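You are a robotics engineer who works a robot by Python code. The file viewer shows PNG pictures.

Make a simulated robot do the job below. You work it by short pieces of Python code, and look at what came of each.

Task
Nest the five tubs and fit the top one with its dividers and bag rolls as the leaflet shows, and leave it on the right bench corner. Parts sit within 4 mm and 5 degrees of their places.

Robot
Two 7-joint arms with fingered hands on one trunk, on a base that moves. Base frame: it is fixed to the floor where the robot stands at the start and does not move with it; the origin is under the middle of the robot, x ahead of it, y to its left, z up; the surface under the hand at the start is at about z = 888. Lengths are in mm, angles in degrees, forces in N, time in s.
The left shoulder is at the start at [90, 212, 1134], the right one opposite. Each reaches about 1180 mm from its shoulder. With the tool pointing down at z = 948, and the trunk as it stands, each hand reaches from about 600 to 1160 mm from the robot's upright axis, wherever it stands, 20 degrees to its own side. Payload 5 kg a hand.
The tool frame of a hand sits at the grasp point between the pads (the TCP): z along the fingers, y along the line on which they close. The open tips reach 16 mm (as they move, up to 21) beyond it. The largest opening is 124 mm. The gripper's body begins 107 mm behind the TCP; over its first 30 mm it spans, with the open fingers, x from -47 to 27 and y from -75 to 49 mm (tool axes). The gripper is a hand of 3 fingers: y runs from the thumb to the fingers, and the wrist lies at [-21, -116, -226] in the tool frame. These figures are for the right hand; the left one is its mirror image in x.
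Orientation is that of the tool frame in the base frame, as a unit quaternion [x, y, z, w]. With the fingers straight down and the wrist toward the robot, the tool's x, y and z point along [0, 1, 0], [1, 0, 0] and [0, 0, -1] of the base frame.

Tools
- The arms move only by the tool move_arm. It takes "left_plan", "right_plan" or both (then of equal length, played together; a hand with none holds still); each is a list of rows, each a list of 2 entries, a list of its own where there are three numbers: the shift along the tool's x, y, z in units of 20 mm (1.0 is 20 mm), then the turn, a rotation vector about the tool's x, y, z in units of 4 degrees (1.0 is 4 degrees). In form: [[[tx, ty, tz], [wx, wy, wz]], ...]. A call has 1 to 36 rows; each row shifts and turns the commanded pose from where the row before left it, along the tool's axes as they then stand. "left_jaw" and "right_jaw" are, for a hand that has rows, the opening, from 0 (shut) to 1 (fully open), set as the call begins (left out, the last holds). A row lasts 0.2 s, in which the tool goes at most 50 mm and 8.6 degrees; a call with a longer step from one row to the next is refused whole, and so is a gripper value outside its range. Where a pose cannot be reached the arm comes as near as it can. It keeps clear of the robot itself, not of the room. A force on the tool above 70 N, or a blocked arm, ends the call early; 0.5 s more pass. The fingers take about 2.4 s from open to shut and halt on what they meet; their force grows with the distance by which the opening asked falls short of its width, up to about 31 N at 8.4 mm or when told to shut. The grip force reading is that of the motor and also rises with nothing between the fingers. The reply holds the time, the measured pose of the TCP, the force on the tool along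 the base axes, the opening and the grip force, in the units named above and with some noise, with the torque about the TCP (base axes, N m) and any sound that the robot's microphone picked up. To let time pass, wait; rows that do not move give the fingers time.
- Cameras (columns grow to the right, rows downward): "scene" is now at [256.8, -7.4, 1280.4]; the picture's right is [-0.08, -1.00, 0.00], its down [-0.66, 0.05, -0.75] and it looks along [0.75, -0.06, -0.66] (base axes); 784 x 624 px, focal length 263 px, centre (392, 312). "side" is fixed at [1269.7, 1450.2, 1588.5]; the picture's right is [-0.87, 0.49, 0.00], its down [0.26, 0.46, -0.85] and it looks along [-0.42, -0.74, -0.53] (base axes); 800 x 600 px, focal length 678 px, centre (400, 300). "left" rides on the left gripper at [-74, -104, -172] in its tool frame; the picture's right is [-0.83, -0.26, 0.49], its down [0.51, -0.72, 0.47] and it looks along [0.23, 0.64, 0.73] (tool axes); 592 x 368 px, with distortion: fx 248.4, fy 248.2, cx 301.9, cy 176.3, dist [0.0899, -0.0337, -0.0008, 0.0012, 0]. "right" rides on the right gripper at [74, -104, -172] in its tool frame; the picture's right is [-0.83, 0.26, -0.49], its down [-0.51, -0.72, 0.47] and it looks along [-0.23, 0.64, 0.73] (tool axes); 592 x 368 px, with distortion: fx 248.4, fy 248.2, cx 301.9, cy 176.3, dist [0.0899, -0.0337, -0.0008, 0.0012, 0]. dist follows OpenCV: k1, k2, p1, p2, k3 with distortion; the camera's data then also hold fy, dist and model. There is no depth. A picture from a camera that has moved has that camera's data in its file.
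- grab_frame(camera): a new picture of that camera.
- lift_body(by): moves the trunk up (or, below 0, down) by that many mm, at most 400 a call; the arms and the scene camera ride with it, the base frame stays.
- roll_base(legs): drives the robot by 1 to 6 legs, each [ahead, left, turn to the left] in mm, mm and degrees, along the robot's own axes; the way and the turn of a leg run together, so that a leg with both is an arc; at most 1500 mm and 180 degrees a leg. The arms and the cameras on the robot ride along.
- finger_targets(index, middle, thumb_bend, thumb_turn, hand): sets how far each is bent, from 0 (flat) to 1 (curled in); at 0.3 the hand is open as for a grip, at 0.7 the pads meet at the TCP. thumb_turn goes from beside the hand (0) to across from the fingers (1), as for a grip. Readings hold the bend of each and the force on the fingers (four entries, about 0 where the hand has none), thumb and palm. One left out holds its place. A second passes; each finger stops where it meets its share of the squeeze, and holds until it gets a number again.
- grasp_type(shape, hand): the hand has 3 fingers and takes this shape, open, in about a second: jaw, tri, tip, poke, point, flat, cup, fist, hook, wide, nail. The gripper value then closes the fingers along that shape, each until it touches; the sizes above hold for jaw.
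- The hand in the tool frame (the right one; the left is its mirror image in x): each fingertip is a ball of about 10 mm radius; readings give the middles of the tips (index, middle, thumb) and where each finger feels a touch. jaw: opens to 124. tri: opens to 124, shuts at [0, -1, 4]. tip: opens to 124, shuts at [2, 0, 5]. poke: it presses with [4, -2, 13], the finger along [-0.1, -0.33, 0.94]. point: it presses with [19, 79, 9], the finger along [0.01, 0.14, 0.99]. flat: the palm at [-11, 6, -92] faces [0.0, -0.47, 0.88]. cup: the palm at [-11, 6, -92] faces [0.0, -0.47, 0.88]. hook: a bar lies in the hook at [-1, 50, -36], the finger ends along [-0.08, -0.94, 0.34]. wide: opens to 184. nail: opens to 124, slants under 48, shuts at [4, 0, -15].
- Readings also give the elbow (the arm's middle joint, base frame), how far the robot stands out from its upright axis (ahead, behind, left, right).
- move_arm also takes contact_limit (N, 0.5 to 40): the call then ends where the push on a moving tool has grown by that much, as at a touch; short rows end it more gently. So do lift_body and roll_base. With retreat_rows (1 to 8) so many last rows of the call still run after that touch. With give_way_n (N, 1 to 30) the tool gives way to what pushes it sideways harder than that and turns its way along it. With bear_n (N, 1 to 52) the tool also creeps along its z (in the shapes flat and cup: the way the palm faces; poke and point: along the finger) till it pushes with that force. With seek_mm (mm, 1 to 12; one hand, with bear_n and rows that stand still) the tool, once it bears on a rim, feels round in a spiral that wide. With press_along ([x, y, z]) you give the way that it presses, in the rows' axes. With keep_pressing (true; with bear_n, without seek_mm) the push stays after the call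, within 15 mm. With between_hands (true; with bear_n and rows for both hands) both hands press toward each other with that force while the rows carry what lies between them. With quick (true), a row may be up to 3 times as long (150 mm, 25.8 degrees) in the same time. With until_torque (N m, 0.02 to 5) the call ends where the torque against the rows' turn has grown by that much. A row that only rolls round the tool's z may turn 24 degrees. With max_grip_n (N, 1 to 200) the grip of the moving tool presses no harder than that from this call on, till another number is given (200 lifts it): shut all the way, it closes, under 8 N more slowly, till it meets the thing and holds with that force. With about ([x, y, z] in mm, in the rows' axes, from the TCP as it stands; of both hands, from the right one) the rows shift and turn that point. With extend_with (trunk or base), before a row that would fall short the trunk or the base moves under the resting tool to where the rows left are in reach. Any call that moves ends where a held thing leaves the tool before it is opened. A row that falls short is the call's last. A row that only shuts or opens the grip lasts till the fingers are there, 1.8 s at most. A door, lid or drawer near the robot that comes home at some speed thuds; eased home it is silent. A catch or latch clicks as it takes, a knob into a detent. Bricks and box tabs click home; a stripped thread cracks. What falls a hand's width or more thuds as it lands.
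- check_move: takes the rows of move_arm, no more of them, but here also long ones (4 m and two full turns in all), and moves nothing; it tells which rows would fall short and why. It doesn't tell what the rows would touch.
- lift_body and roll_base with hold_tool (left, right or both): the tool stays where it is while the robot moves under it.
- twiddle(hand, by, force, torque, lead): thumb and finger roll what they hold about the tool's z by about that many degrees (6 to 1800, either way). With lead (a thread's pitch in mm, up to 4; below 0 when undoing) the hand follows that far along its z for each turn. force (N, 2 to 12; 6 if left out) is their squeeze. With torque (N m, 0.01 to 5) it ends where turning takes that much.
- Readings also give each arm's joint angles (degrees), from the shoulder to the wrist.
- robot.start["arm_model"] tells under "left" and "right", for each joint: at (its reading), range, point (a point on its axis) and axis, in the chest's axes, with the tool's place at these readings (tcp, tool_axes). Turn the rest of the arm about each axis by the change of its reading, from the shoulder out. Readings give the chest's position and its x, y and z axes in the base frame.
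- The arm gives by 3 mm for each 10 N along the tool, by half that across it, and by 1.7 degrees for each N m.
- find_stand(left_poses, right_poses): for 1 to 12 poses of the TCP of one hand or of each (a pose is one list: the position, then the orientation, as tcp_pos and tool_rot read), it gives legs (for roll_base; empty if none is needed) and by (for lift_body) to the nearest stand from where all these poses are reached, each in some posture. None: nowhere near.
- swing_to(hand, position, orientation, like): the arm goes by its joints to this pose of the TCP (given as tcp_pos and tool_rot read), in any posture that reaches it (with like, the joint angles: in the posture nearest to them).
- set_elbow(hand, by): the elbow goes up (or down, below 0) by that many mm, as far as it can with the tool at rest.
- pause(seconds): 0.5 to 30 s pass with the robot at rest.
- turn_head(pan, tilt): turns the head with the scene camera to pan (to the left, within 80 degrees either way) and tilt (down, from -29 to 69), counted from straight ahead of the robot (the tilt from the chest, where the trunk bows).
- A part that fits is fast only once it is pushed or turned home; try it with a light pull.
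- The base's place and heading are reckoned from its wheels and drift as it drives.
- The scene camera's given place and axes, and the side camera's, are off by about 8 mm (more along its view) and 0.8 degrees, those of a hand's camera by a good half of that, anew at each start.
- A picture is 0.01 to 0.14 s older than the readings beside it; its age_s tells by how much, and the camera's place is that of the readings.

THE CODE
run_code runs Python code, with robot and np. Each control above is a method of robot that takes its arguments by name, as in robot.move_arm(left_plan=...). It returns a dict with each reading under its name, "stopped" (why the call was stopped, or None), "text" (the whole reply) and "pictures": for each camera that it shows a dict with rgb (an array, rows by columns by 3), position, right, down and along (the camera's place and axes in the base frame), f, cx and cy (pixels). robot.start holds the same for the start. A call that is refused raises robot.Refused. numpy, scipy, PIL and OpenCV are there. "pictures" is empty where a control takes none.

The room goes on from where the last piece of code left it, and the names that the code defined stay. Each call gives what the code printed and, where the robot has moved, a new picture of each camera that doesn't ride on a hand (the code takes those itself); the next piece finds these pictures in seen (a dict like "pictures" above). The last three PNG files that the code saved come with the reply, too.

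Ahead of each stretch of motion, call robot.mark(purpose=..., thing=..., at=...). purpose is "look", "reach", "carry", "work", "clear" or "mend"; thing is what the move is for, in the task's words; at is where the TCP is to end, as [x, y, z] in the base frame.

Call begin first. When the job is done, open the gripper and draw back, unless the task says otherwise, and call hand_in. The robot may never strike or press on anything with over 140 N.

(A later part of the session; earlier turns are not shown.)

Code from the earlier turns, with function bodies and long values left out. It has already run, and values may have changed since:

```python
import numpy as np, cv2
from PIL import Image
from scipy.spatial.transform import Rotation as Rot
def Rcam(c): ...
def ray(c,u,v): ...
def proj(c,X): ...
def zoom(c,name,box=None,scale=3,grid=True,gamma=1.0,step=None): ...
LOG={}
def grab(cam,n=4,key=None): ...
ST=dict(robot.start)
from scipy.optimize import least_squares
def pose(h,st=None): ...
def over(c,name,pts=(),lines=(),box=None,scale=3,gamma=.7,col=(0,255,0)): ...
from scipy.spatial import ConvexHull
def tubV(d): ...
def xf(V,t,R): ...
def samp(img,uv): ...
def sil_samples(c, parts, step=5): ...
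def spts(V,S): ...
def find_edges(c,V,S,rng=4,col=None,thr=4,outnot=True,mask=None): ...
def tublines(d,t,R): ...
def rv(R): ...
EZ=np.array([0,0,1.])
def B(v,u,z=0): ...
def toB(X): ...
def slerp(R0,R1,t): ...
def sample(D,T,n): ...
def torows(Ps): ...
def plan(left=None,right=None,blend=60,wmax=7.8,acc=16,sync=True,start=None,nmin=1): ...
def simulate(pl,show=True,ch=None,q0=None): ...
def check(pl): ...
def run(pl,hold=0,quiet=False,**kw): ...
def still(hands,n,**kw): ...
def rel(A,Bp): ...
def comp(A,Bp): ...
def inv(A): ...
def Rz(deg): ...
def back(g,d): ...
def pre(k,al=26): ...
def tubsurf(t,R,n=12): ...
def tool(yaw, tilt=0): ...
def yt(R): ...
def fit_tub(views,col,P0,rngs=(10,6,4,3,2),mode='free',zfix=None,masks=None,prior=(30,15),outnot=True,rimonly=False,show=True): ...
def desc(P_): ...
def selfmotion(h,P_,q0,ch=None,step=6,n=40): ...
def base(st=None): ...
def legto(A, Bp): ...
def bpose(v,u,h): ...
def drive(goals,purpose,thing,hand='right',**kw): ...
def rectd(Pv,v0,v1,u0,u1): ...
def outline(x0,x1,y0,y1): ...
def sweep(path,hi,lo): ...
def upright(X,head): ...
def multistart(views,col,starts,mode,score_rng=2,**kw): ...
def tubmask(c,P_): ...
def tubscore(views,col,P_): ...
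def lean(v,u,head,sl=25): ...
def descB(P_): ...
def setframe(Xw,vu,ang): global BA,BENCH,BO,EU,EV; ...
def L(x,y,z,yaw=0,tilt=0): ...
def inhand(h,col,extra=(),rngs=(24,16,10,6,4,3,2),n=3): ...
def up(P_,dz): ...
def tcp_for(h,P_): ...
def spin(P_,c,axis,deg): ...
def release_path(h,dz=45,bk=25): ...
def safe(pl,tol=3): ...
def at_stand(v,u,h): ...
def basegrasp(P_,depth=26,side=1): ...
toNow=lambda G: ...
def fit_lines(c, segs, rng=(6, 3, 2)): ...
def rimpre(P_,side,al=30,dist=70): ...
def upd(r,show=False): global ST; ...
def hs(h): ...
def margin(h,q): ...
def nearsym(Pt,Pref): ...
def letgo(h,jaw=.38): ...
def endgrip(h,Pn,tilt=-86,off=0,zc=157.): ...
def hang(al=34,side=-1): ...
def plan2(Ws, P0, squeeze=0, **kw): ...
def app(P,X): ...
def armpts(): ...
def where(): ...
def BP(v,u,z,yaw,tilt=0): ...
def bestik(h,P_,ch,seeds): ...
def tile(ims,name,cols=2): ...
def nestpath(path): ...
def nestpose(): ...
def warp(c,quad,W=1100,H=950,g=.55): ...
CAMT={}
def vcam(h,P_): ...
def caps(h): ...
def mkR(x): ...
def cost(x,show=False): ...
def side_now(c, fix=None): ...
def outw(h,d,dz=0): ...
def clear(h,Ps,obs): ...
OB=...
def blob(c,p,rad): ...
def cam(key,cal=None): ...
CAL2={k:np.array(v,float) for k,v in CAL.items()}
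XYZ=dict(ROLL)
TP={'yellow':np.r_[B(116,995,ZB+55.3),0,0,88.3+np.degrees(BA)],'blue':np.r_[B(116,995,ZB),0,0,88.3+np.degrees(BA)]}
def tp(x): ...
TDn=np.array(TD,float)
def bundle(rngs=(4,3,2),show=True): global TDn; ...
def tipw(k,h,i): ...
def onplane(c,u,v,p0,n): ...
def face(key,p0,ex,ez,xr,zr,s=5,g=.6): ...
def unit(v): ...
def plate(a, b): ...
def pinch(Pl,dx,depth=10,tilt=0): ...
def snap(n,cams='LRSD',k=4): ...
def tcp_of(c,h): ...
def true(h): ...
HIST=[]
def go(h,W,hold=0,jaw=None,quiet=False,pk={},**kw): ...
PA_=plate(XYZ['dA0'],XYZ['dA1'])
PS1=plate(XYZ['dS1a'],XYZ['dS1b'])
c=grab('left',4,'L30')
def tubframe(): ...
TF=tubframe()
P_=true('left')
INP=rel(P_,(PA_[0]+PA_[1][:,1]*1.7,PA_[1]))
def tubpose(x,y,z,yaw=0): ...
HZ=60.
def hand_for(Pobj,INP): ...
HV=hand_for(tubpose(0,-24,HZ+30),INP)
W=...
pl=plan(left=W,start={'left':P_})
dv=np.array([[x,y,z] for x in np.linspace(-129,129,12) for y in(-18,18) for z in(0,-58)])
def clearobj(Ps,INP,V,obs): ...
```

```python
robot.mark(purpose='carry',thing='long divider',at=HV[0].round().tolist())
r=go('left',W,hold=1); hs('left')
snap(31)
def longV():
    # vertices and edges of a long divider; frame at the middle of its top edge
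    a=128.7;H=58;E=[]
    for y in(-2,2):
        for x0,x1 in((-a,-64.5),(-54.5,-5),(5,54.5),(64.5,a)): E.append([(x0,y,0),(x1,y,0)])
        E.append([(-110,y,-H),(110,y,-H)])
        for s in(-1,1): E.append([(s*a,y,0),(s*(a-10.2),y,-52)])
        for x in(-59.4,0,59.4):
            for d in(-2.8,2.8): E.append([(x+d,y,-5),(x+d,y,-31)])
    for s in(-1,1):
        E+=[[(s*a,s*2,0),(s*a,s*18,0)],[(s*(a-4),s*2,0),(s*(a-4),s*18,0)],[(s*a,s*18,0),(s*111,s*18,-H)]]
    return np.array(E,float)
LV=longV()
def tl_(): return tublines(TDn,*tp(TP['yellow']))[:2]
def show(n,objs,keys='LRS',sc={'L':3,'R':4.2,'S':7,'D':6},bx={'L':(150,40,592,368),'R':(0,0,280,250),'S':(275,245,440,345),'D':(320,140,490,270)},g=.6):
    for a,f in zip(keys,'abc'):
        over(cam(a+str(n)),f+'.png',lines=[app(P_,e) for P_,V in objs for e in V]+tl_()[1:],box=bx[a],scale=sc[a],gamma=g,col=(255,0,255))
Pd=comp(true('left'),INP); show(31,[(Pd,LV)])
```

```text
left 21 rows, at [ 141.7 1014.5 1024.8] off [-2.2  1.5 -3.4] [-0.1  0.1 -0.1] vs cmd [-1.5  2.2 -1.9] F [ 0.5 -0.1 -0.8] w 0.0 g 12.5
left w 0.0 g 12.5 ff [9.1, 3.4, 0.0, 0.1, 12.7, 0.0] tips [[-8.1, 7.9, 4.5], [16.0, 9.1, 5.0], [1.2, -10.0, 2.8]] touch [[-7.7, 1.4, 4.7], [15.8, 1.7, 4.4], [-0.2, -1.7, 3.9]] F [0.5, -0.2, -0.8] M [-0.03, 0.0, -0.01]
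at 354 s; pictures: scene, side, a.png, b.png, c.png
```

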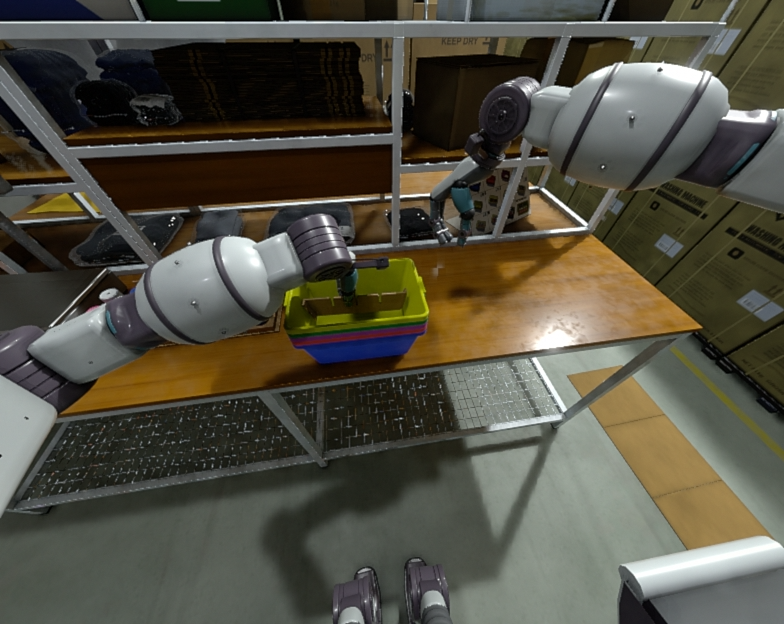

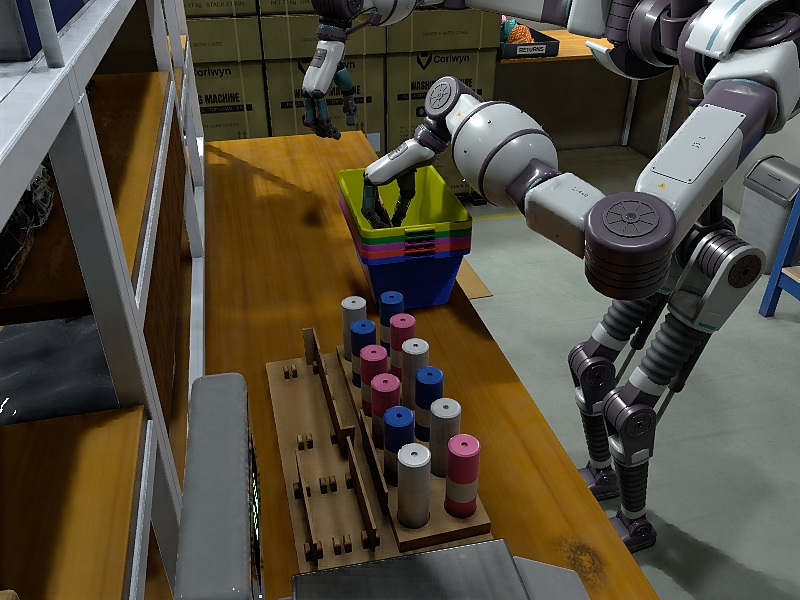

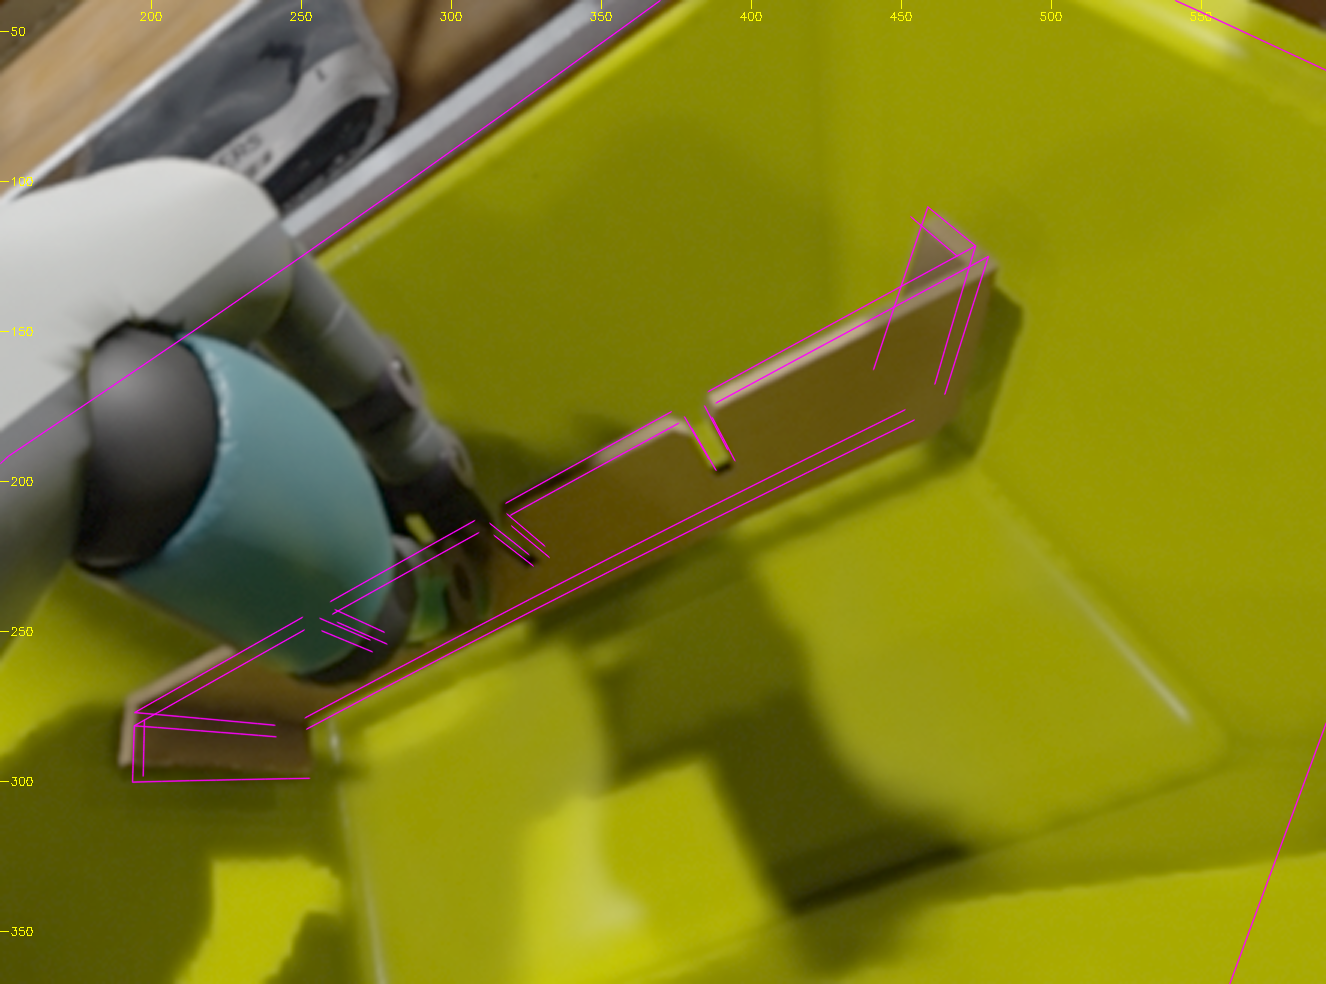

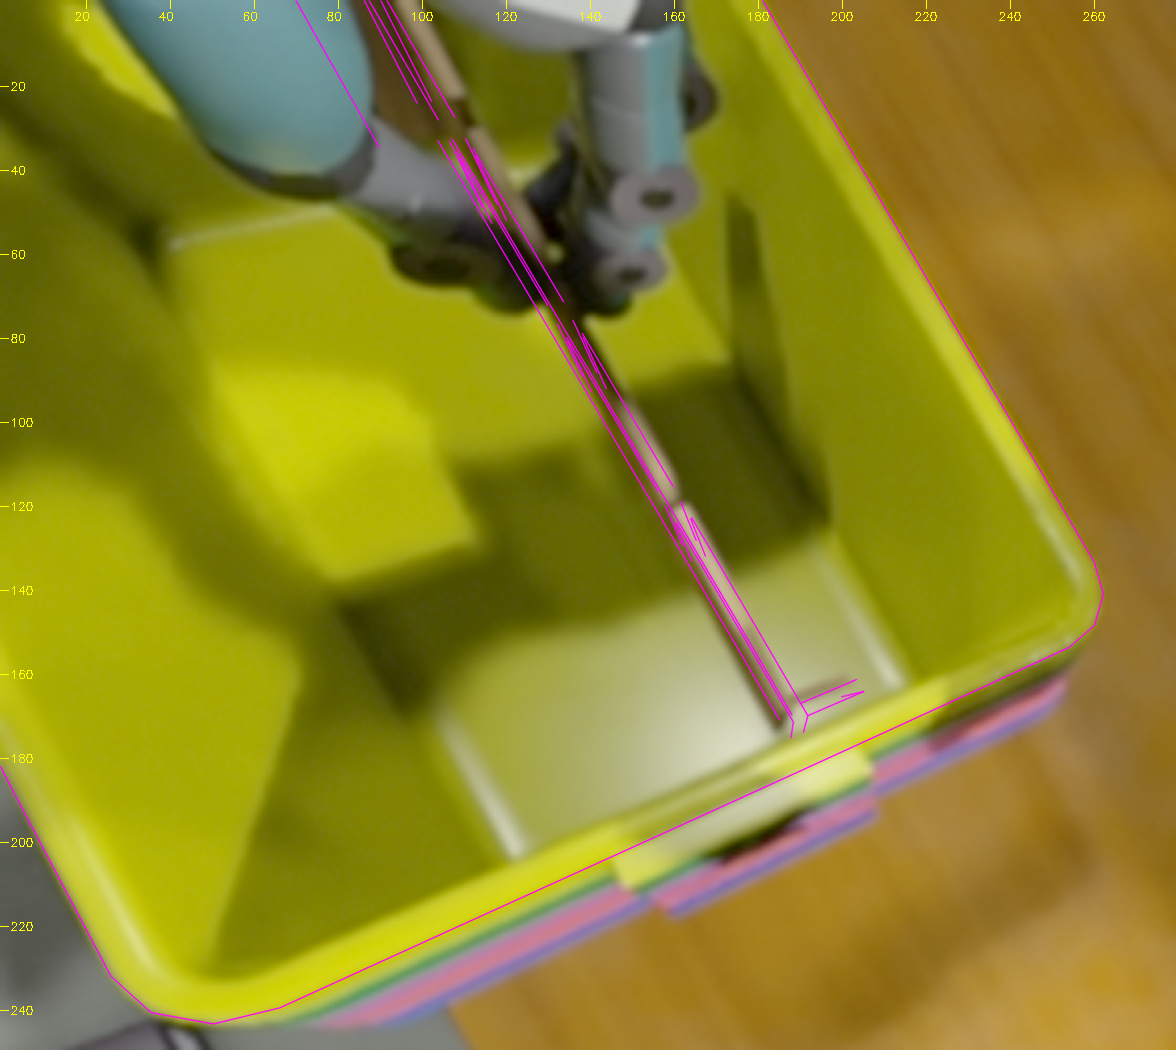

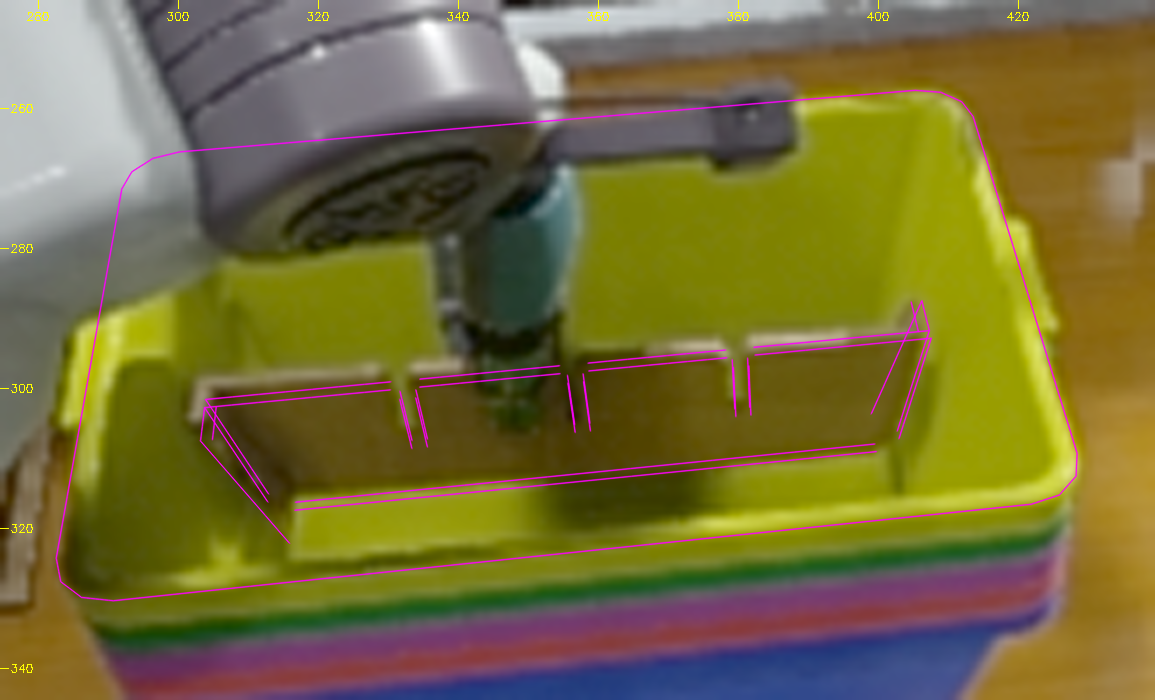

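```python
from scipy.ndimage import gaussian_filter1d
def prism(poly,y0,y1): return np.array([(x,y,z) for x,z in poly for y in(y0,y1)],float)
def mkmodel(kind):
    H=58.; M=dict(kind=kind,H=H)
    if kind=='long':
        a=128.7; slots=(-59.4,0,59.4); ab=110
        M['ridge']=[[(x0,0,0),(x1,0,0)] for x0,x1 in((-a+6,-67),(-52,-7),(7,52),(67,a-6))]+[[(s*(a-2),s*6,0),(s*(a-2),s*16,0)] for s in(-1,1)]
        parts=[prism([(-a,0),(a,0),(a-10.2,-52),(ab,-H),(-ab,-H),(-a+10.2,-52)],-2,2)]+[prism([(s*a,0),(s*(a-4),0),(s*107,-H),(s*111,-H)],-s*2,s*18) for s in(-1,1)]
        zs=(-6,-29)
    else:
        a=79.3; slots=(-24,24); ab=61
        M['ridge']=[[(-a+4,0,0),(a-4,0,0)]]; parts=[prism([(-a,0),(a,0),(a-10.2,-52),(ab,-H),(-ab,-H),(-a+10.2,-52)],-2,2)]; zs=(-31,-52)
    E=[]
    for y in(-2,2):
        xs=[-ab+2,ab-2] if kind=='long' else [-ab+2,-31,-17,17,31,ab-2]
        for i in range(0,len(xs),2): E.append([(xs[i],y,-H),(xs[i+1],y,-H)])
        for s in(-1,1): E.append([(s*(a-.8),y,-4),(s*(a-9.6),y,-49)])
    if kind=='long':
        for s in(-1,1): E+=[[(s*(a-1),s*18,-4),(s*112,s*18,-H+4)],[(s*(a-5),s*18,-4),(s*108,s*18,-H+4)]]
    M['step']=np.array(E,float); M['ridge']=np.array(M['ridge'],float); M['parts']=parts; M['hulls']=[ConvexHull(p).equations for p in parts]
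    M['slot']=np.array([[(x,0,zs[0]),(x,0,zs[1])] for x in slots],float); M['a']=a
    M['lines']=np.concatenate([M['step'],M['ridge'],M['slot']]); return M
MOD={k:mkmodel(k) for k in('long','short')}
def hit(eq,O,X,t1=1.):
    # does the segment O->X (up to t1) meet the convex body
    d=X-O; num=-(O@eq[:,:3].T+eq[:,3]); den=d@eq[:,:3].T
    with np.errstate(divide='ignore',invalid='ignore'): t=num/den
    lo=np.where(den<0,t,-np.inf).max(1); hi=np.where(den>0,t,np.inf).min(1)
    return (lo<hi)&(lo<t1)&(hi>0)
def handsph(h,st_):
    m=np.array([1 if h=='left' else -1,1,1]); T=np.array(st_[h+'_fingertips'])*m; out=[]
    def seg(a,b,r0,r1,n=5):
        for s in np.linspace(0,1,n): out.append(np.r_[(np.array(a)*(1-s)+np.array(b)*s)*m,r0+(r1-r0)*s])
    for t in T[:2]:
        d=t[1]-19; dip=(t[0],35.7+d*.85,-8); pip=(t[0],52+d*.55,-40); seg(t,dip,9,9.5,3); seg(dip,pip,9.5,11); seg(pip,(t[0],39,-100),11,13,6)
    t=T[2]; d=t[1]+21; ip=(0,-30.6+d*.8,-23); mcp=(0,-44+d*.5,-63); seg(t,ip,9,11,3); seg(ip,mcp,11,14); seg(mcp,(0,-32,-110),15,22)
    seg((4,25,-105),(4,-55,-150),28,36,6); seg((4,-55,-150),(21,-116,-226),38,55)
    out=np.array(out); return app(pose(h,st_),out[:,:3]),out[:,3]
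def seen_ok(c,X,objs,grow=2):
    O=np.array(c['position']); ok=np.ones(len(X),bool); d=X-O; Ln=np.linalg.norm(d,axis=1)
    for o in objs:
        Pi=inv(o['P'])
        for eq in MOD[o['kind']]['hulls']: ok&=~hit(eq,app(Pi,O),app(Pi,X),1-1.5/Ln)
    C,rr=handsph('left',c['state']); u=d/Ln[:,None]; t=np.clip((C-O)@u.T,0,Ln[None]); ok&=(np.linalg.norm(O+t[...,None]*u[None]-C[:,None],axis=2)>rr[:,None]+grow).all(0)
    Ti=inv(tp(TP['yellow'])); Ot=app(Ti,O); Xt=app(Ti,X); ins=(np.abs(Xt[:,0])<146)&(np.abs(Xt[:,1])<97)&(Xt[:,2]<134)
    Y=Xt+(Ot-Xt)*((134.6-Xt[:,2])/(Ot[2]-Xt[:,2]))[:,None]; ok&=~ins|((np.abs(Y[:,0])<142)&(np.abs(Y[:,1])<92))
    q=d@Rcam(c); ok&=(q[:,2]>30)&(np.hypot(q[:,0],q[:,1])<1.45*q[:,2]); uv=proj(c,X); Hh,Ww=c['rgb'].shape[:2]
    return ok&(uv[:,0]>6)&(uv[:,1]>6)&(uv[:,0]<Ww-7)&(uv[:,1]<Hh-7)
def esamp(E,step=5):
    X=[];D=[]
    for a,b in E:
        n=max(1,int(np.linalg.norm(b-a)/step)); X+=list(a+(b-a)*((np.arange(n)+.5)/n)[:,None]); D+=[unit(b-a)]*n
    return np.array(X),np.array(D)
def meas(c,o,objs,rg):
    M=MOD[o['kind']]; img=c['rgb'].astype(np.float32); out=[]; s=np.arange(-rg-4,rg+4.01,.25); O=np.array(c['position'])
    for typ in('ridge','step','slot'):
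        Xl,Dl=esamp(M[typ],5 if typ!='slot' else 4)
        if typ=='slot': Xl=Xl+[0,2*np.sign(app(inv(o['P']),O)[1]),0]
        X=app(o['P'],Xl); ok=seen_ok(c,X,objs); Xl,X,D=Xl[ok],X[ok],Dl[ok]@o['P'][1].T
        if not len(X): continue
        u=proj(c,X); t=proj(c,X+D*.5)-u; lt=np.linalg.norm(t,axis=1); t/=lt[:,None]; n=np.c_[t[:,1],-t[:,0]]
        prof=np.mean([samp(img,u[:,None]+n[:,None]*s[None,:,None]+t[:,None]*k) for k in(-1,0,1)],0); R_,G_,B_=prof.transpose(2,0,1)
        hh=(R_-G_)/(R_+G_+8)
        for i in range(len(X)):
            ppm=c['f']/np.linalg.norm(X[i]-O)
            if lt[i]<.12*ppm: continue
            if typ=='step':
                sd=[]
                for sg in(-1,1):
                    Y=O+ray(c,*(u[i]+n[i]*sg*1.5))*2000; sd.append(any(hit(eq,app(inv(q['P']),O),app(inv(q['P']),Y[None]))[0] for q in objs for eq in MOD[q['kind']]['hulls']))
                if sd[0]==sd[1]: continue
                sg=1 if sd[1] else -1; f=(R_[i]*.72-G_[i])*sg; g=gaussian_filter1d(f,2.5,order=1)*4; g[np.abs(s)>rg]=0; k=g.argmax()
                if g[k]<2 or abs(s[k])>=rg-.1: continue
                if not(hh[i,k+sg*10]>.09 and hh[i,k-sg*10]<.06): continue
            elif typ=='ridge':
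                w=max(2.,2*ppm*4*.55); g=-gaussian_filter1d(B_[i],w,order=2)*w*w; g[np.abs(s)>rg]=0; k=g.argmax()
                if g[k]<5 or abs(s[k])>=rg-.1 or hh[i,k]<.02: continue
            else:
                yl=app(inv(o['P']),O)-Xl[i]; sh=abs(yl[0]/yl[1])*4
                if sh>2.6: continue
                Xl[i,1]=0; u[i]=proj(c,app(o['P'],Xl[i]))[0]; pr=np.mean([samp(img,(u[i]+n[i]*s[:,None]+t[i]*k_)[None]) for k_ in(-1,0,1)],0)[0]
                w=max(2.5,2*ppm*4*.55); g=-gaussian_filter1d(pr[:,1]-.72*pr[:,0],w,order=2)*w*w; g[np.abs(s)>rg]=0; k=g.argmax()
                if g[k]<1.5 or abs(s[k])>=rg-.1: continue
            den=g[k-1]-2*g[k]+g[k+1]; dl=.5*(g[k-1]-g[k+1])/den if den<0 else 0
            out.append((*Xl[i],*(u[i]+n[i]*(s[k]+dl*.25)),*n[i],{'ridge':0,'step':1,'slot':2}[typ]))
    return np.array(out).reshape(-1,8)
def pert(P_,x): return P_[0]+P_[1]@x[:3],P_[1]@Rot.from_rotvec(np.radians(x[3:])).as_matrix()
def cpert(c,x):
    t,R=pert((np.array(c['position']),Rcam(c)),x); d=dict(c); d['position']=t; d['right'],d['down'],d['along']=R.T; return d
CSIG={'left':[1,1,1,.15,.15,.15],'right':[.7,.7,.7,.1,.1,.1],'scene':[.6,.6,.6,.05,.05,.05],'side':[.1,.1,.1,.01,.01,.01]}
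def rimobs(c,rg=3):
    V=xf(tubV(TDn)[1],*tp(TP['yellow'])); S=sil_samples(c,[V],4)
    if not len(S): return np.zeros((0,3)),np.zeros((0,2)),np.zeros((0,2))
    X=spts(V,S); keep=seen_ok(c,X,[],4)&(X[:,2]>1070 if c['cam']!='scene' else True); S=S[keep]
    if not len(S): return np.zeros((0,3)),np.zeros((0,2)),np.zeros((0,2))
    S,e,n=find_edges(c,V,S,rg,'yellow'); return spts(V,S),e,n
def intub(P_):
    t,R=rel(TF,P_); return t,R
def descr(o):
    t,R=intub(o['P']); ex=R[:,0]; ez=R[:,2]
    return f"{o['name']}: xyz {t.round(2).tolist()} yaw {np.degrees(np.arctan2(ex[1],ex[0])):.2f} slope {np.degrees(np.arcsin(ex[2])):.2f} lean(x,y) {np.degrees(ez[:2]).round(2).tolist()}"
def fitobjs(keys,objs,rgs=(6,4,2.5,2),verbose=True):
    C0=[cam(k) for k in keys]; nc=len(C0); x=np.zeros(6*(nc+len(objs))); P0=[o['P'] for o in objs]; RO=[rimobs(c) for c in C0]
    sg=np.concatenate([CSIG[c['cam']] for c in C0]+[o.get('sig',[8,8,8,6,4,4]) for o in objs])
    for rg in rgs:
        Cs=[cpert(c,x[6*i:6*i+6]) for i,c in enumerate(C0)]
        OBSV=[(i,j,meas(c,o,objs,rg*(.6 if c['cam']=='scene' and rg>2.5 else 1))) for i,c in enumerate(Cs) for j,o in enumerate(objs)]; OBSV=[o for o in OBSV if len(o[2])]
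        def res(x,split=False):
            Cs=[cpert(c,x[6*i:6*i+6]) for i,c in enumerate(C0)]; Ps=[pert(p,x[6*(nc+j):6*(nc+j)+6]) for j,p in enumerate(P0)]
            out=[((proj(Cs[i],app(Ps[j],m[:,:3]))-m[:,3:5])*m[:,5:7]).sum(1)/.5 for i,j,m in OBSV]
            if split: return out
            return np.concatenate(out+[((proj(c,X)-e)*n).sum(1)/.7 for c,(X,e,n) in zip(Cs,RO) if len(X)]+[x/sg])
        sol=least_squares(res,x,loss='cauchy',f_scale=max(1,rg/2.5),x_scale=sg); x=sol.x
        for j,o in enumerate(objs): o['P']=pert(P0[j],x[6*(nc+j):6*(nc+j)+6])
    Cs=[cpert(c,x[6*i:6*i+6]) for i,c in enumerate(C0)]
    if verbose:
        sd=np.sqrt(np.diag(np.linalg.pinv(sol.jac.T@sol.jac)))
        print([(keys[i],objs[j]['name'],np.bincount(m[:,7].astype(int),minlength=3).tolist(),round(float(np.median(np.abs(r_)))*.5,2)) for (i,j,m),r_ in zip(OBSV,res(x,True))])
        print('cams',[(k,len(RO[i][0]),x[6*i:6*i+6].round(2).tolist()) for i,k in enumerate(keys)])
        for j,o in enumerate(objs): print(descr(o),'sd',sd[6*(nc+j):6*(nc+j)+6].round(2).tolist())
    return Cs
BX={'left':((150,40,592,368),3),'right':((0,0,280,250),4.2),'scene':((275,245,440,345),7),'side':((320,140,490,270),6)}
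def showfit(Cs,objs,g=.6):
    for c,f in zip(Cs,'abc'):
        pts=[]; 
        for o in objs:
            X=app(o['P'],esamp(MOD[o['kind']]['lines'],3)[0]); pts+=list(X[seen_ok(c,X,objs,0)])
        box,sc=BX[c['cam']]; im=zoom(c,None,box,sc,gamma=g)
        if pts:
            for p in (proj(c,pts)-box[:2]+.5)*sc: cv2.circle(im,(int(p[0]*16),int(p[1]*16)),16,(255,0,255),-1,cv2.LINE_AA,4)
        Image.fromarray(im).save(f+'.png')
DA=dict(name='A',kind='long',P=Pd)
Cs=fitobjs(['L31','R31','S31'],[DA],rgs=(8,6,4,2.5,2)); showfit(Cs,[DA])
```

```text
[('L31', 'A', [18, 45, 7], 0.15), ('R31', 'A', [17, 40, 0], 0.3), ('S31', 'A', [31, 63, 10], 0.11)]
cams [('L31', 25, [-2.38, -2.24, 1.8, 0.07, -0.03, -0.25]), ('R31', 56, [0.15, -0.35, 0.33, 0.0, -0.05, -0.04]), ('S31', 61, [-0.09, -0.03, 0.12, 0.02, -0.0, 0.0])]
A: xyz [4.18, -24.98, 89.68] yaw -2.25 slope -0.49 lean(x,y) [0.37, -2.97] sd [0.41, 0.25, 0.45, 0.18, 0.19, 0.12]
at 354 s; pictures: a.png, b.png, c.png
```

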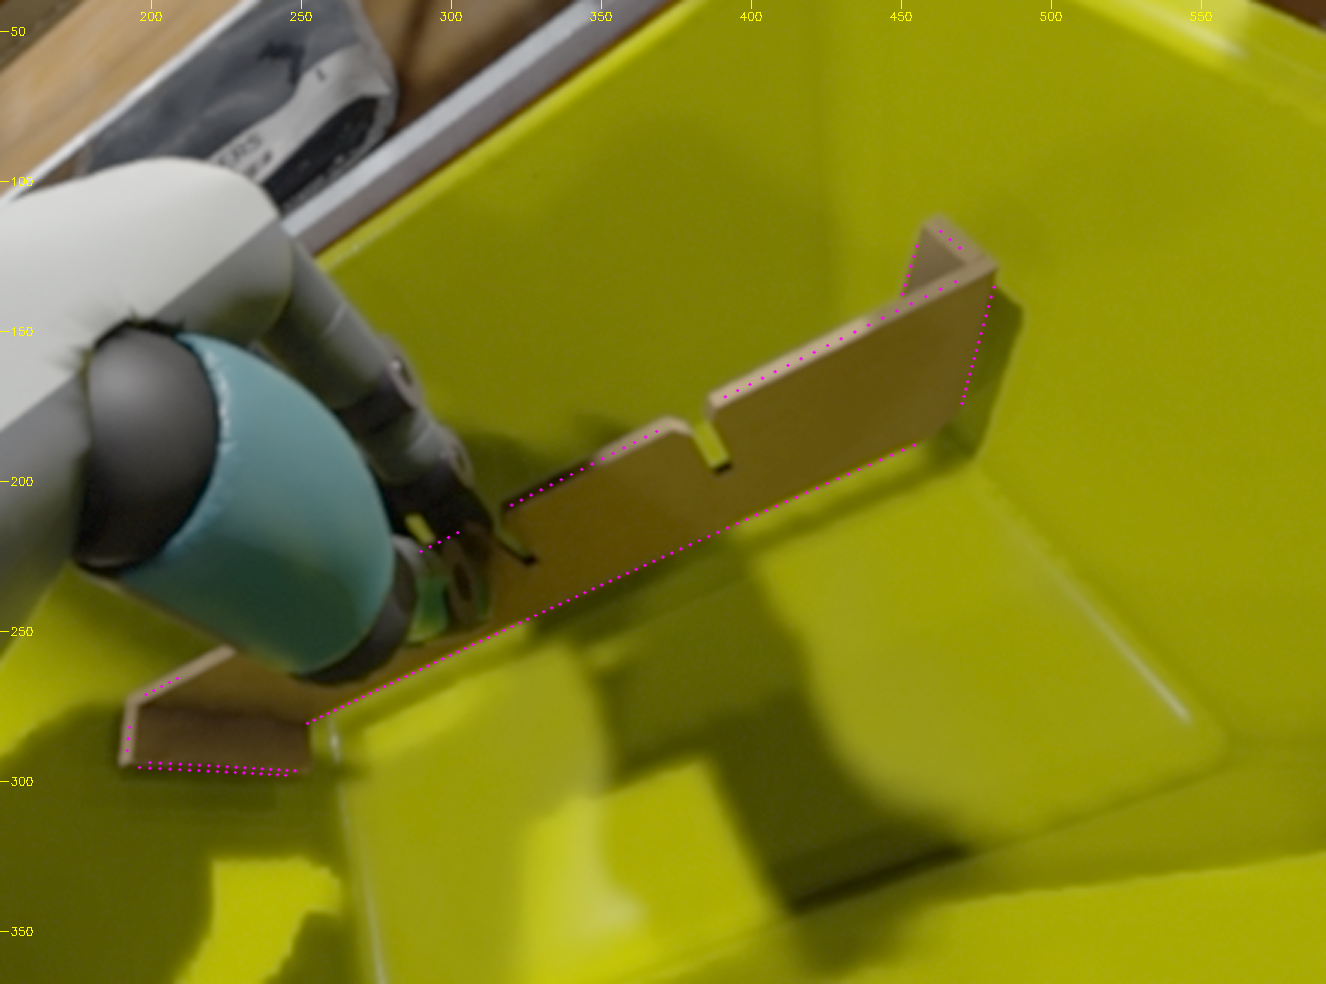

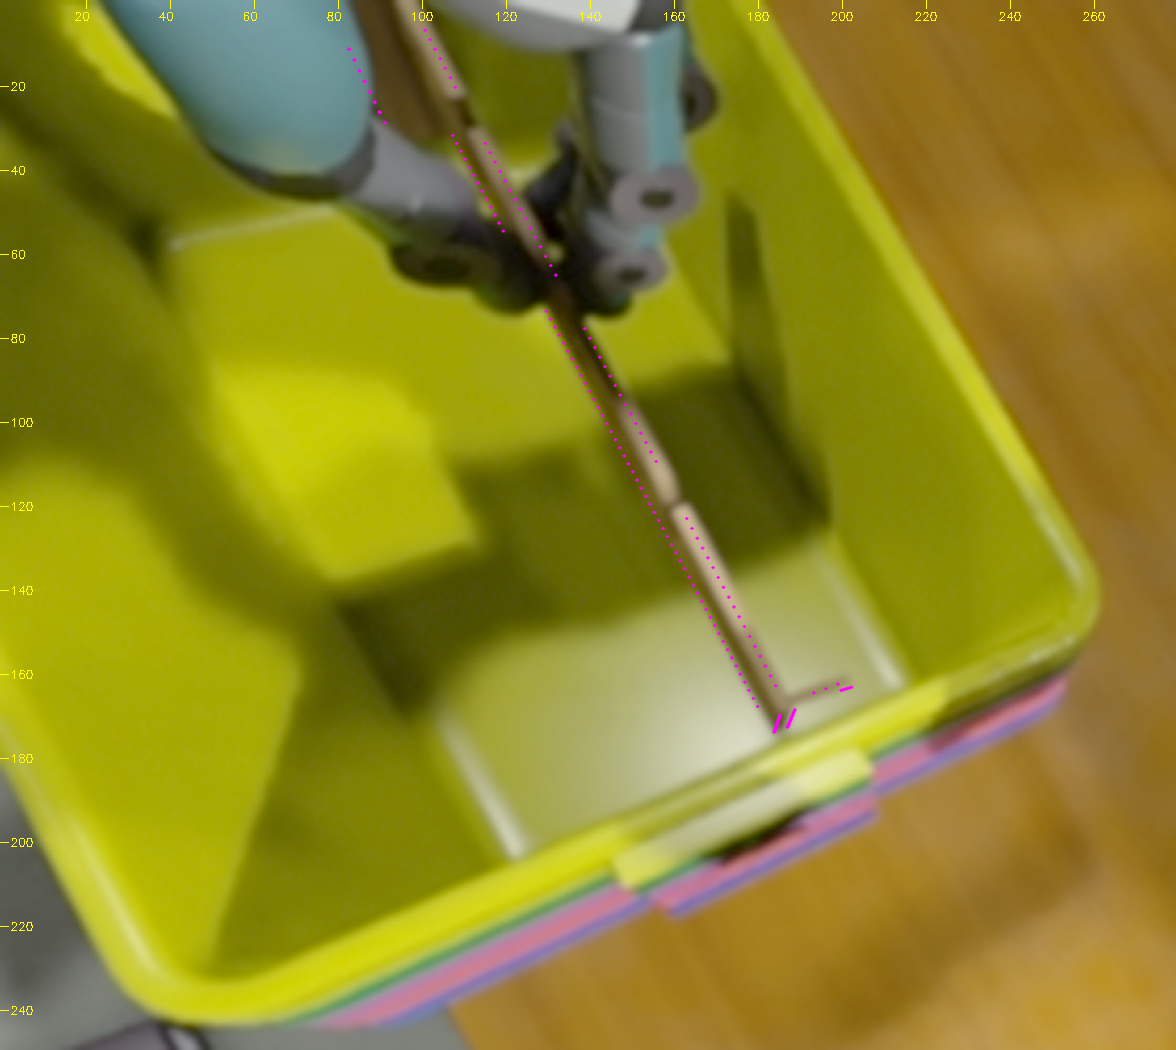

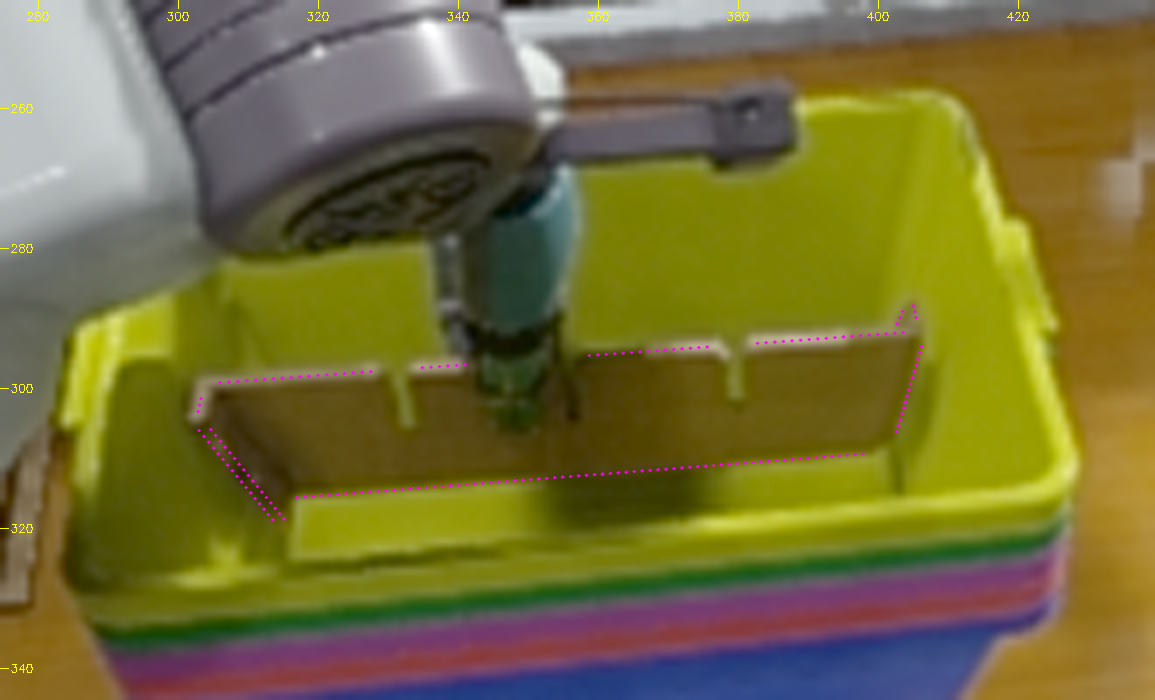

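```python
def moveobj(o,targets,**kw):
    # targets: list of (pose, vmax); the hand moves rigidly with the measured object
    I=rel(true('left'),o['P']); W=[(*comp(P_,inv(I)),v) for P_,v in targets]
    r=go('left',W,**kw); o['P']=comp(true('left'),I); return r
robot.mark(purpose='carry',thing='long divider',at=(true('left')[0]-EZ*30).round().tolist())
r=moveobj(DA,[(tubpose(0,-24,72),6),(tubpose(0,-24,66),4),(tubpose(0,-24,56),1.5)],contact_limit=2.5,pk=dict(blend=4)); hs('left'); print(descr(DA))
snap(32,'LRS'); Cs=fitobjs(['L32','R32','S32'],[DA],rgs=(5,3,2)); showfit(Cs,[DA])
```

```text
STOPPED stopped in row 9 (left hand): the force on the tool changed by as much as was asked; the commanded pose now lies on the row's line, as far along as the tool got
| stopped in row 9 (left hand): the force on the tool changed by as much as was asked; the commanded pose now lies on the row's line, as far along as the tool got
left 11 rows, at [ 143.4 1011.1  999.1] off [3.1 0.8 8. ] [ 0.1 -0.2 -0.3] vs cmd [1.4 3.1 6.1] F [-0.2 -0.6  1.1] w 0.0 g 12.6
left w 0.0 g 12.6 ff [9.2, 3.6, 0.1, 0.1, 13.0, 0.0] tips [[-8.1, 7.9, 4.5], [16.0, 9.1, 5.0], [1.2, -10.0, 2.8]] touch [[-6.1, 1.4, 4.7], [15.9, 2.1, 4.4], [-0.8, -0.7, 3.9]] F [-0.3, -0.5, 1.1] M [0.02, -0.02, -0.01]
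A: xyz [0.82, -26.91, 63.96] yaw -0.33 slope 0.05 lean(x,y) [-0.05, 0.23]
[('L32', 'A', [19, 42, 4], 0.11), ('R32', 'A', [11, 29, 0], 0.17), ('S32', 'A', [31, 59, 10], 0.19)]
cams [('L32', 35, [-0.04, -0.14, 1.42, 0.0, -0.23, -0.42]), ('R32', 57, [0.05, -0.27, 0.41, -0.03, -0.05, 0.01]), ('S32', 58, [-0.1, 0.03, 0.44, 0.03, -0.01, -0.02])]
A: xyz [0.6, -23.97, 63.1] yaw -0.33 slope -0.48 lean(x,y) [0.48, 0.42] sd [0.59, 0.31, 0.33, 0.23, 0.26, 0.13]
at 356 s; pictures: scene, side, a.png, b.png, c.png
```

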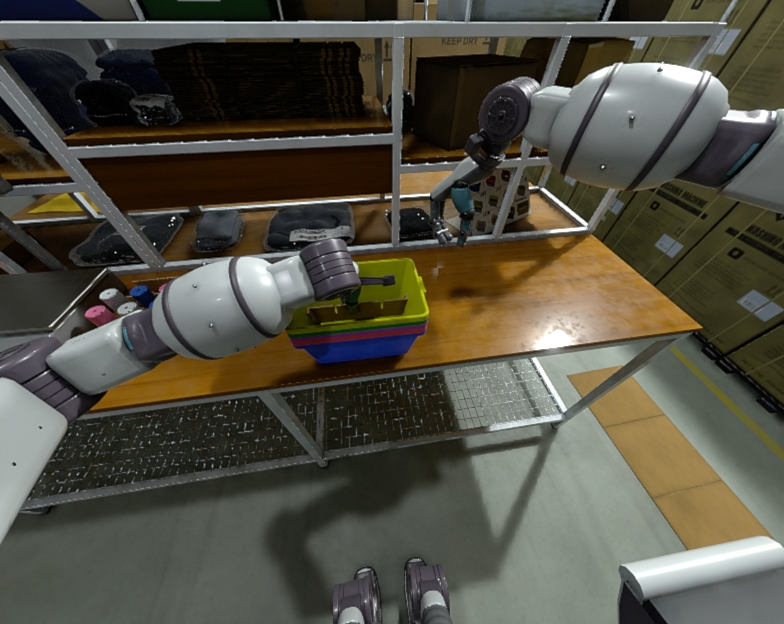

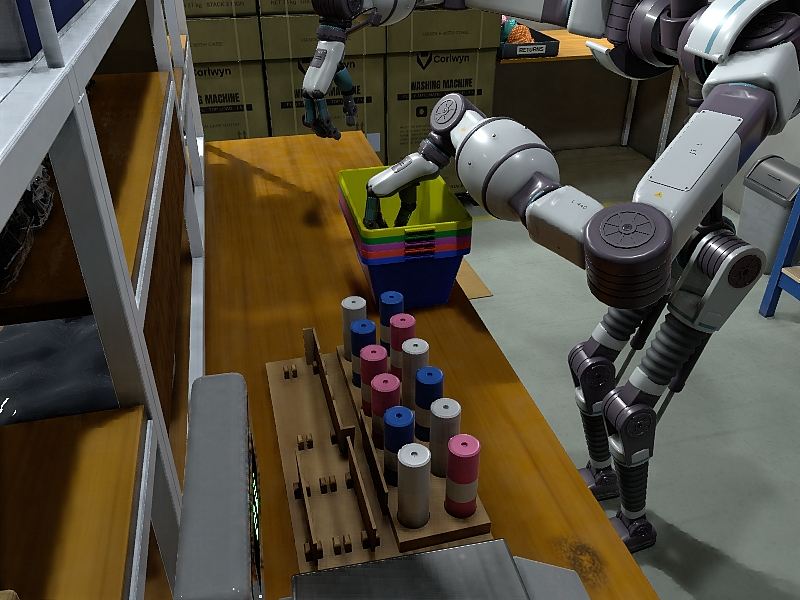

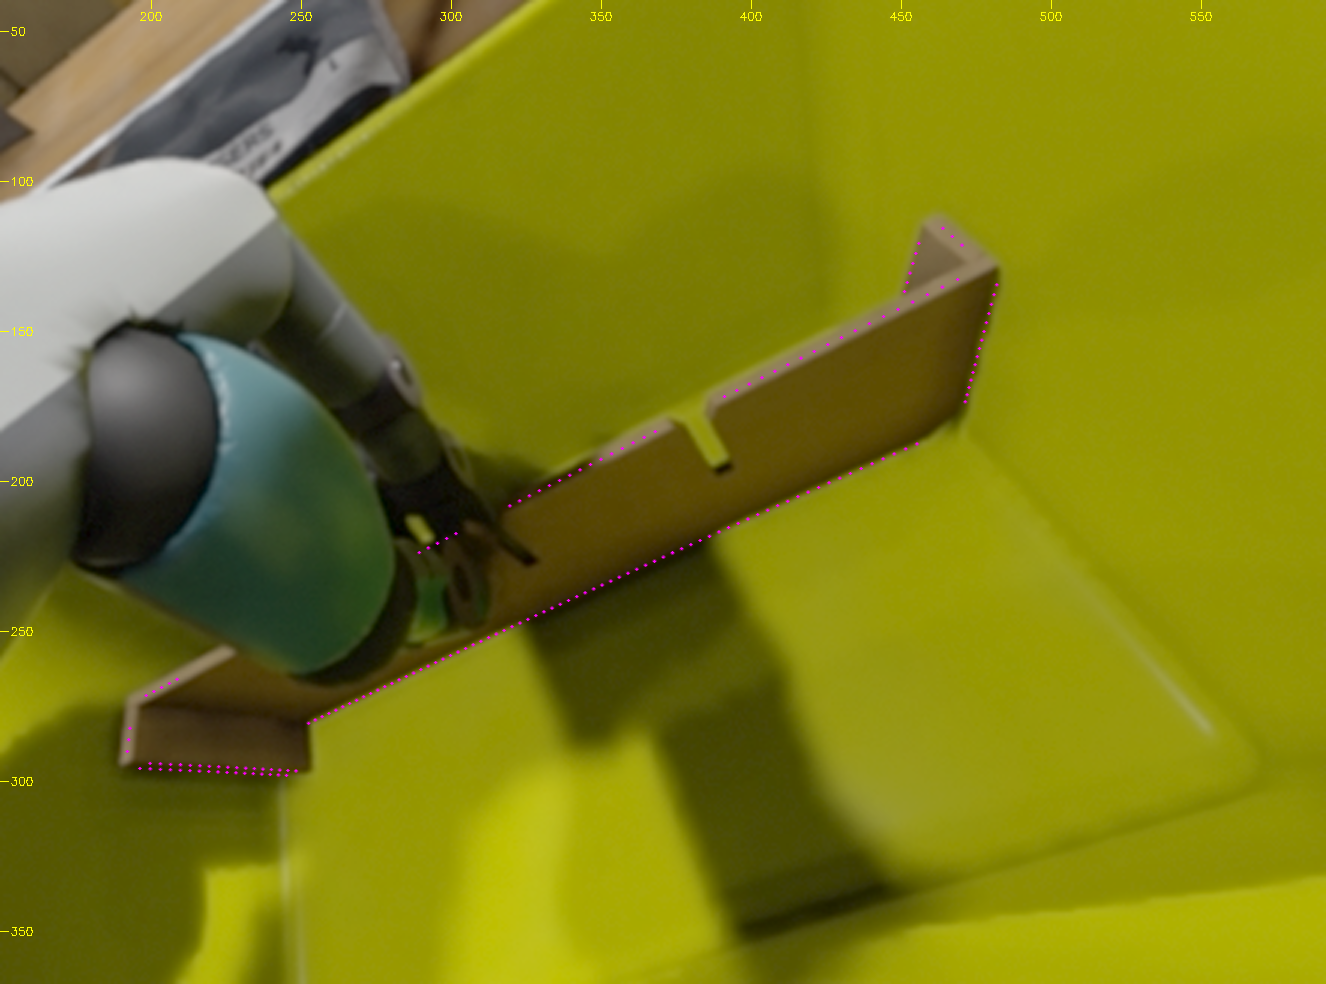

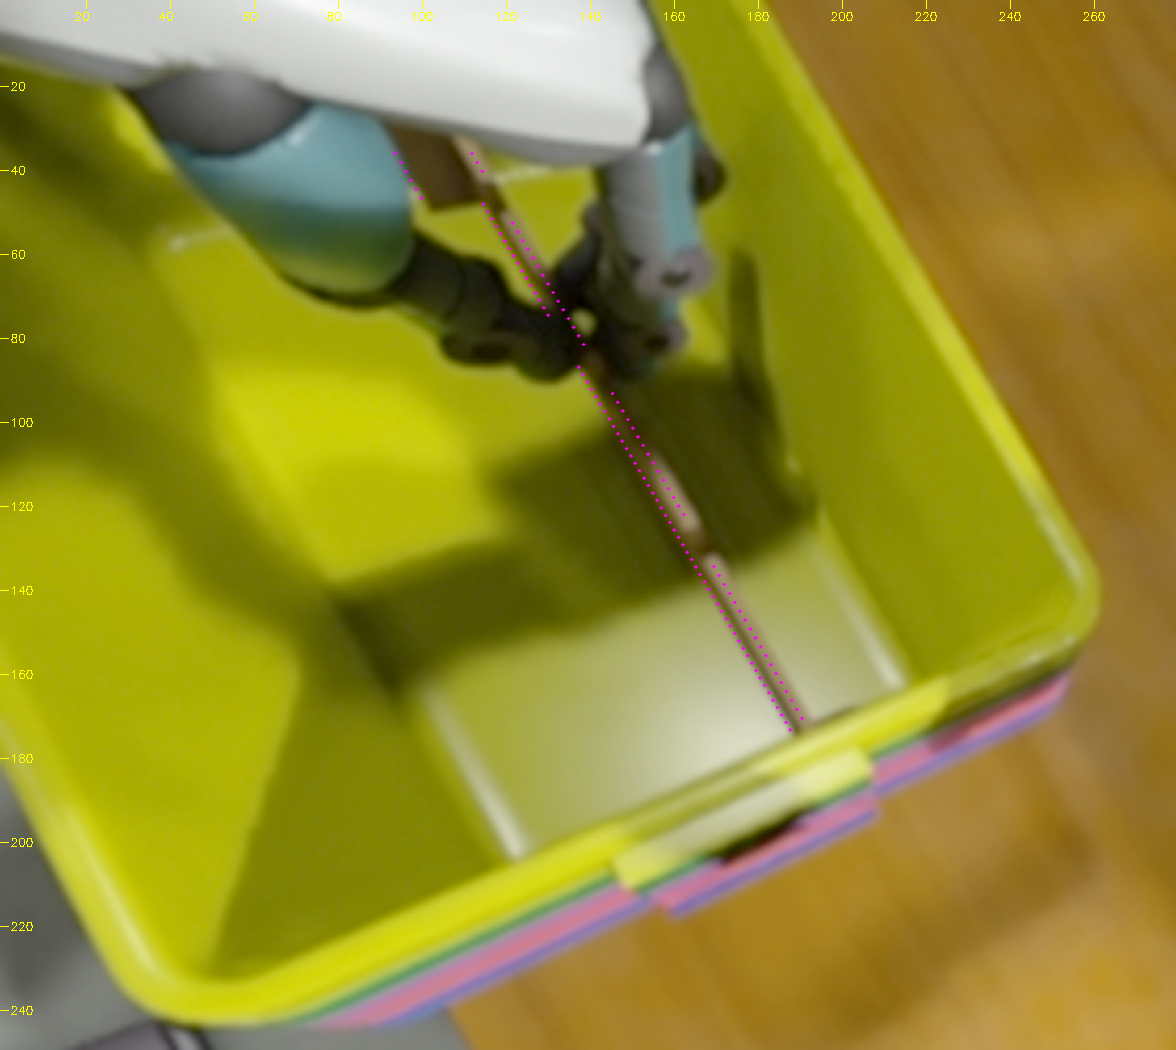

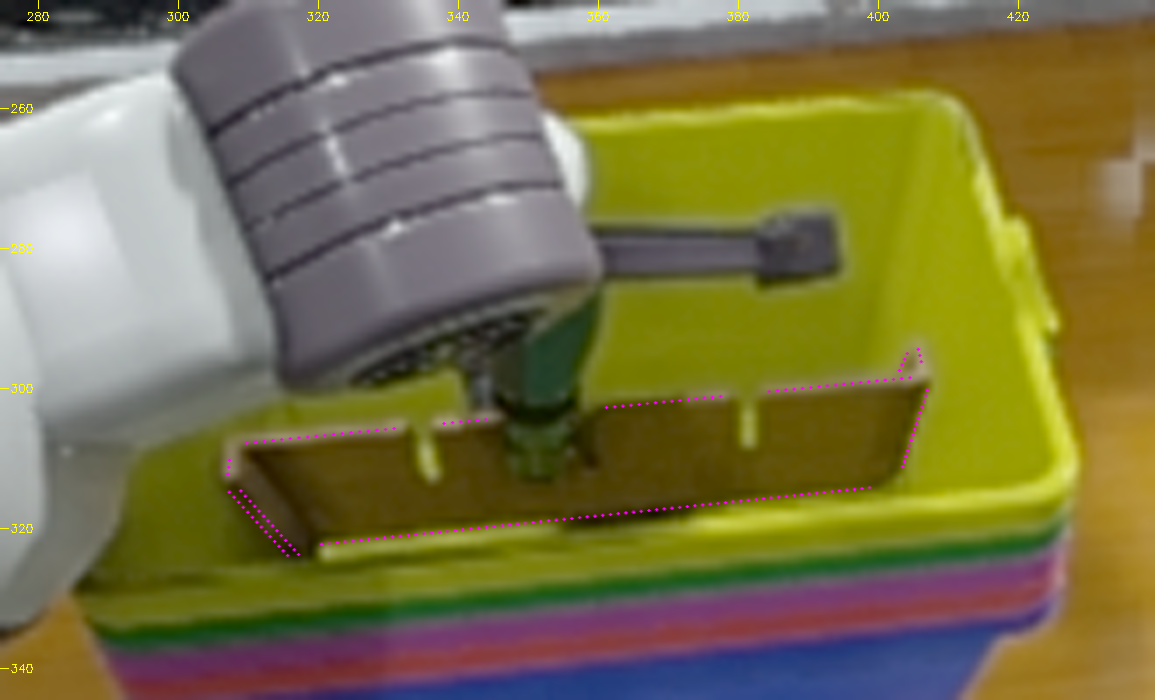

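```python
def vis_tcp(c,h):
    e=CAL2[h]; M=comp(CAMT[h],(e[3:],Rot.from_rotvec(np.radians(e[:3])).as_matrix()))
    return comp((np.array(c['position']),Rot.from_matrix(Rcam(c)).as_matrix()),inv(M))
Pv=vis_tcp(Cs[0],'left'); print(toB(Pv[0]).round(1),np.round(yt(Pv[1]),2),'reading',toB(true('left')[0]).round(1),np.round(yt(true('left')[1]),2),toB(pose('left')[0]).round(1))
print('in hand',rel(Pv,DA['P'])[0].round(2),np.degrees(rv(rel(Pv,DA['P'])[1]@INP[1].T)).round(2))
for h_,P0_,P1_,Pr,Pc,s_ in HIST: print(toB(P0_[0]).round(1),toB(P1_[0]).round(1),toB(Pr[0]).round(1),toB(Pc[0]).round(1),np.degrees(rv(Pr[1]@Pc[1].T)).round(2))
```

```text
[ 144.6 1011.8  998.5] [-12.2   3.1   0.4] reading [ 143.4 1011.1  999.1] [-12.6   2.9   0.5] [ 142.9 1010.5  998. ]
in hand [-18.8  -2.7  -7.9] [ 2.9 -0.7  2.6]
[ 376.1 1377.1  947.9] [ 375.4 1380.6  949.1] [ 374.8 1382.3  950.9] [ 375.4 1380.6  949.1] [0.3 0.2 0.1]
[ 374.7 1382.2  950.9] [ 144.  1012.9 1028.1] [ 141.7 1014.5 1024.8] [ 143.3 1012.2 1026.7] [0.2 0.3 0.1]
[ 141.7 1014.5 1024.8] [ 140.4 1010.3  991.1] [ 143.4 1011.1  999.1] [ 142.1 1008.   993. ] [ 0.1  0.  -0.2]
at 356 s; pictures: none, as the robot has not moved
```

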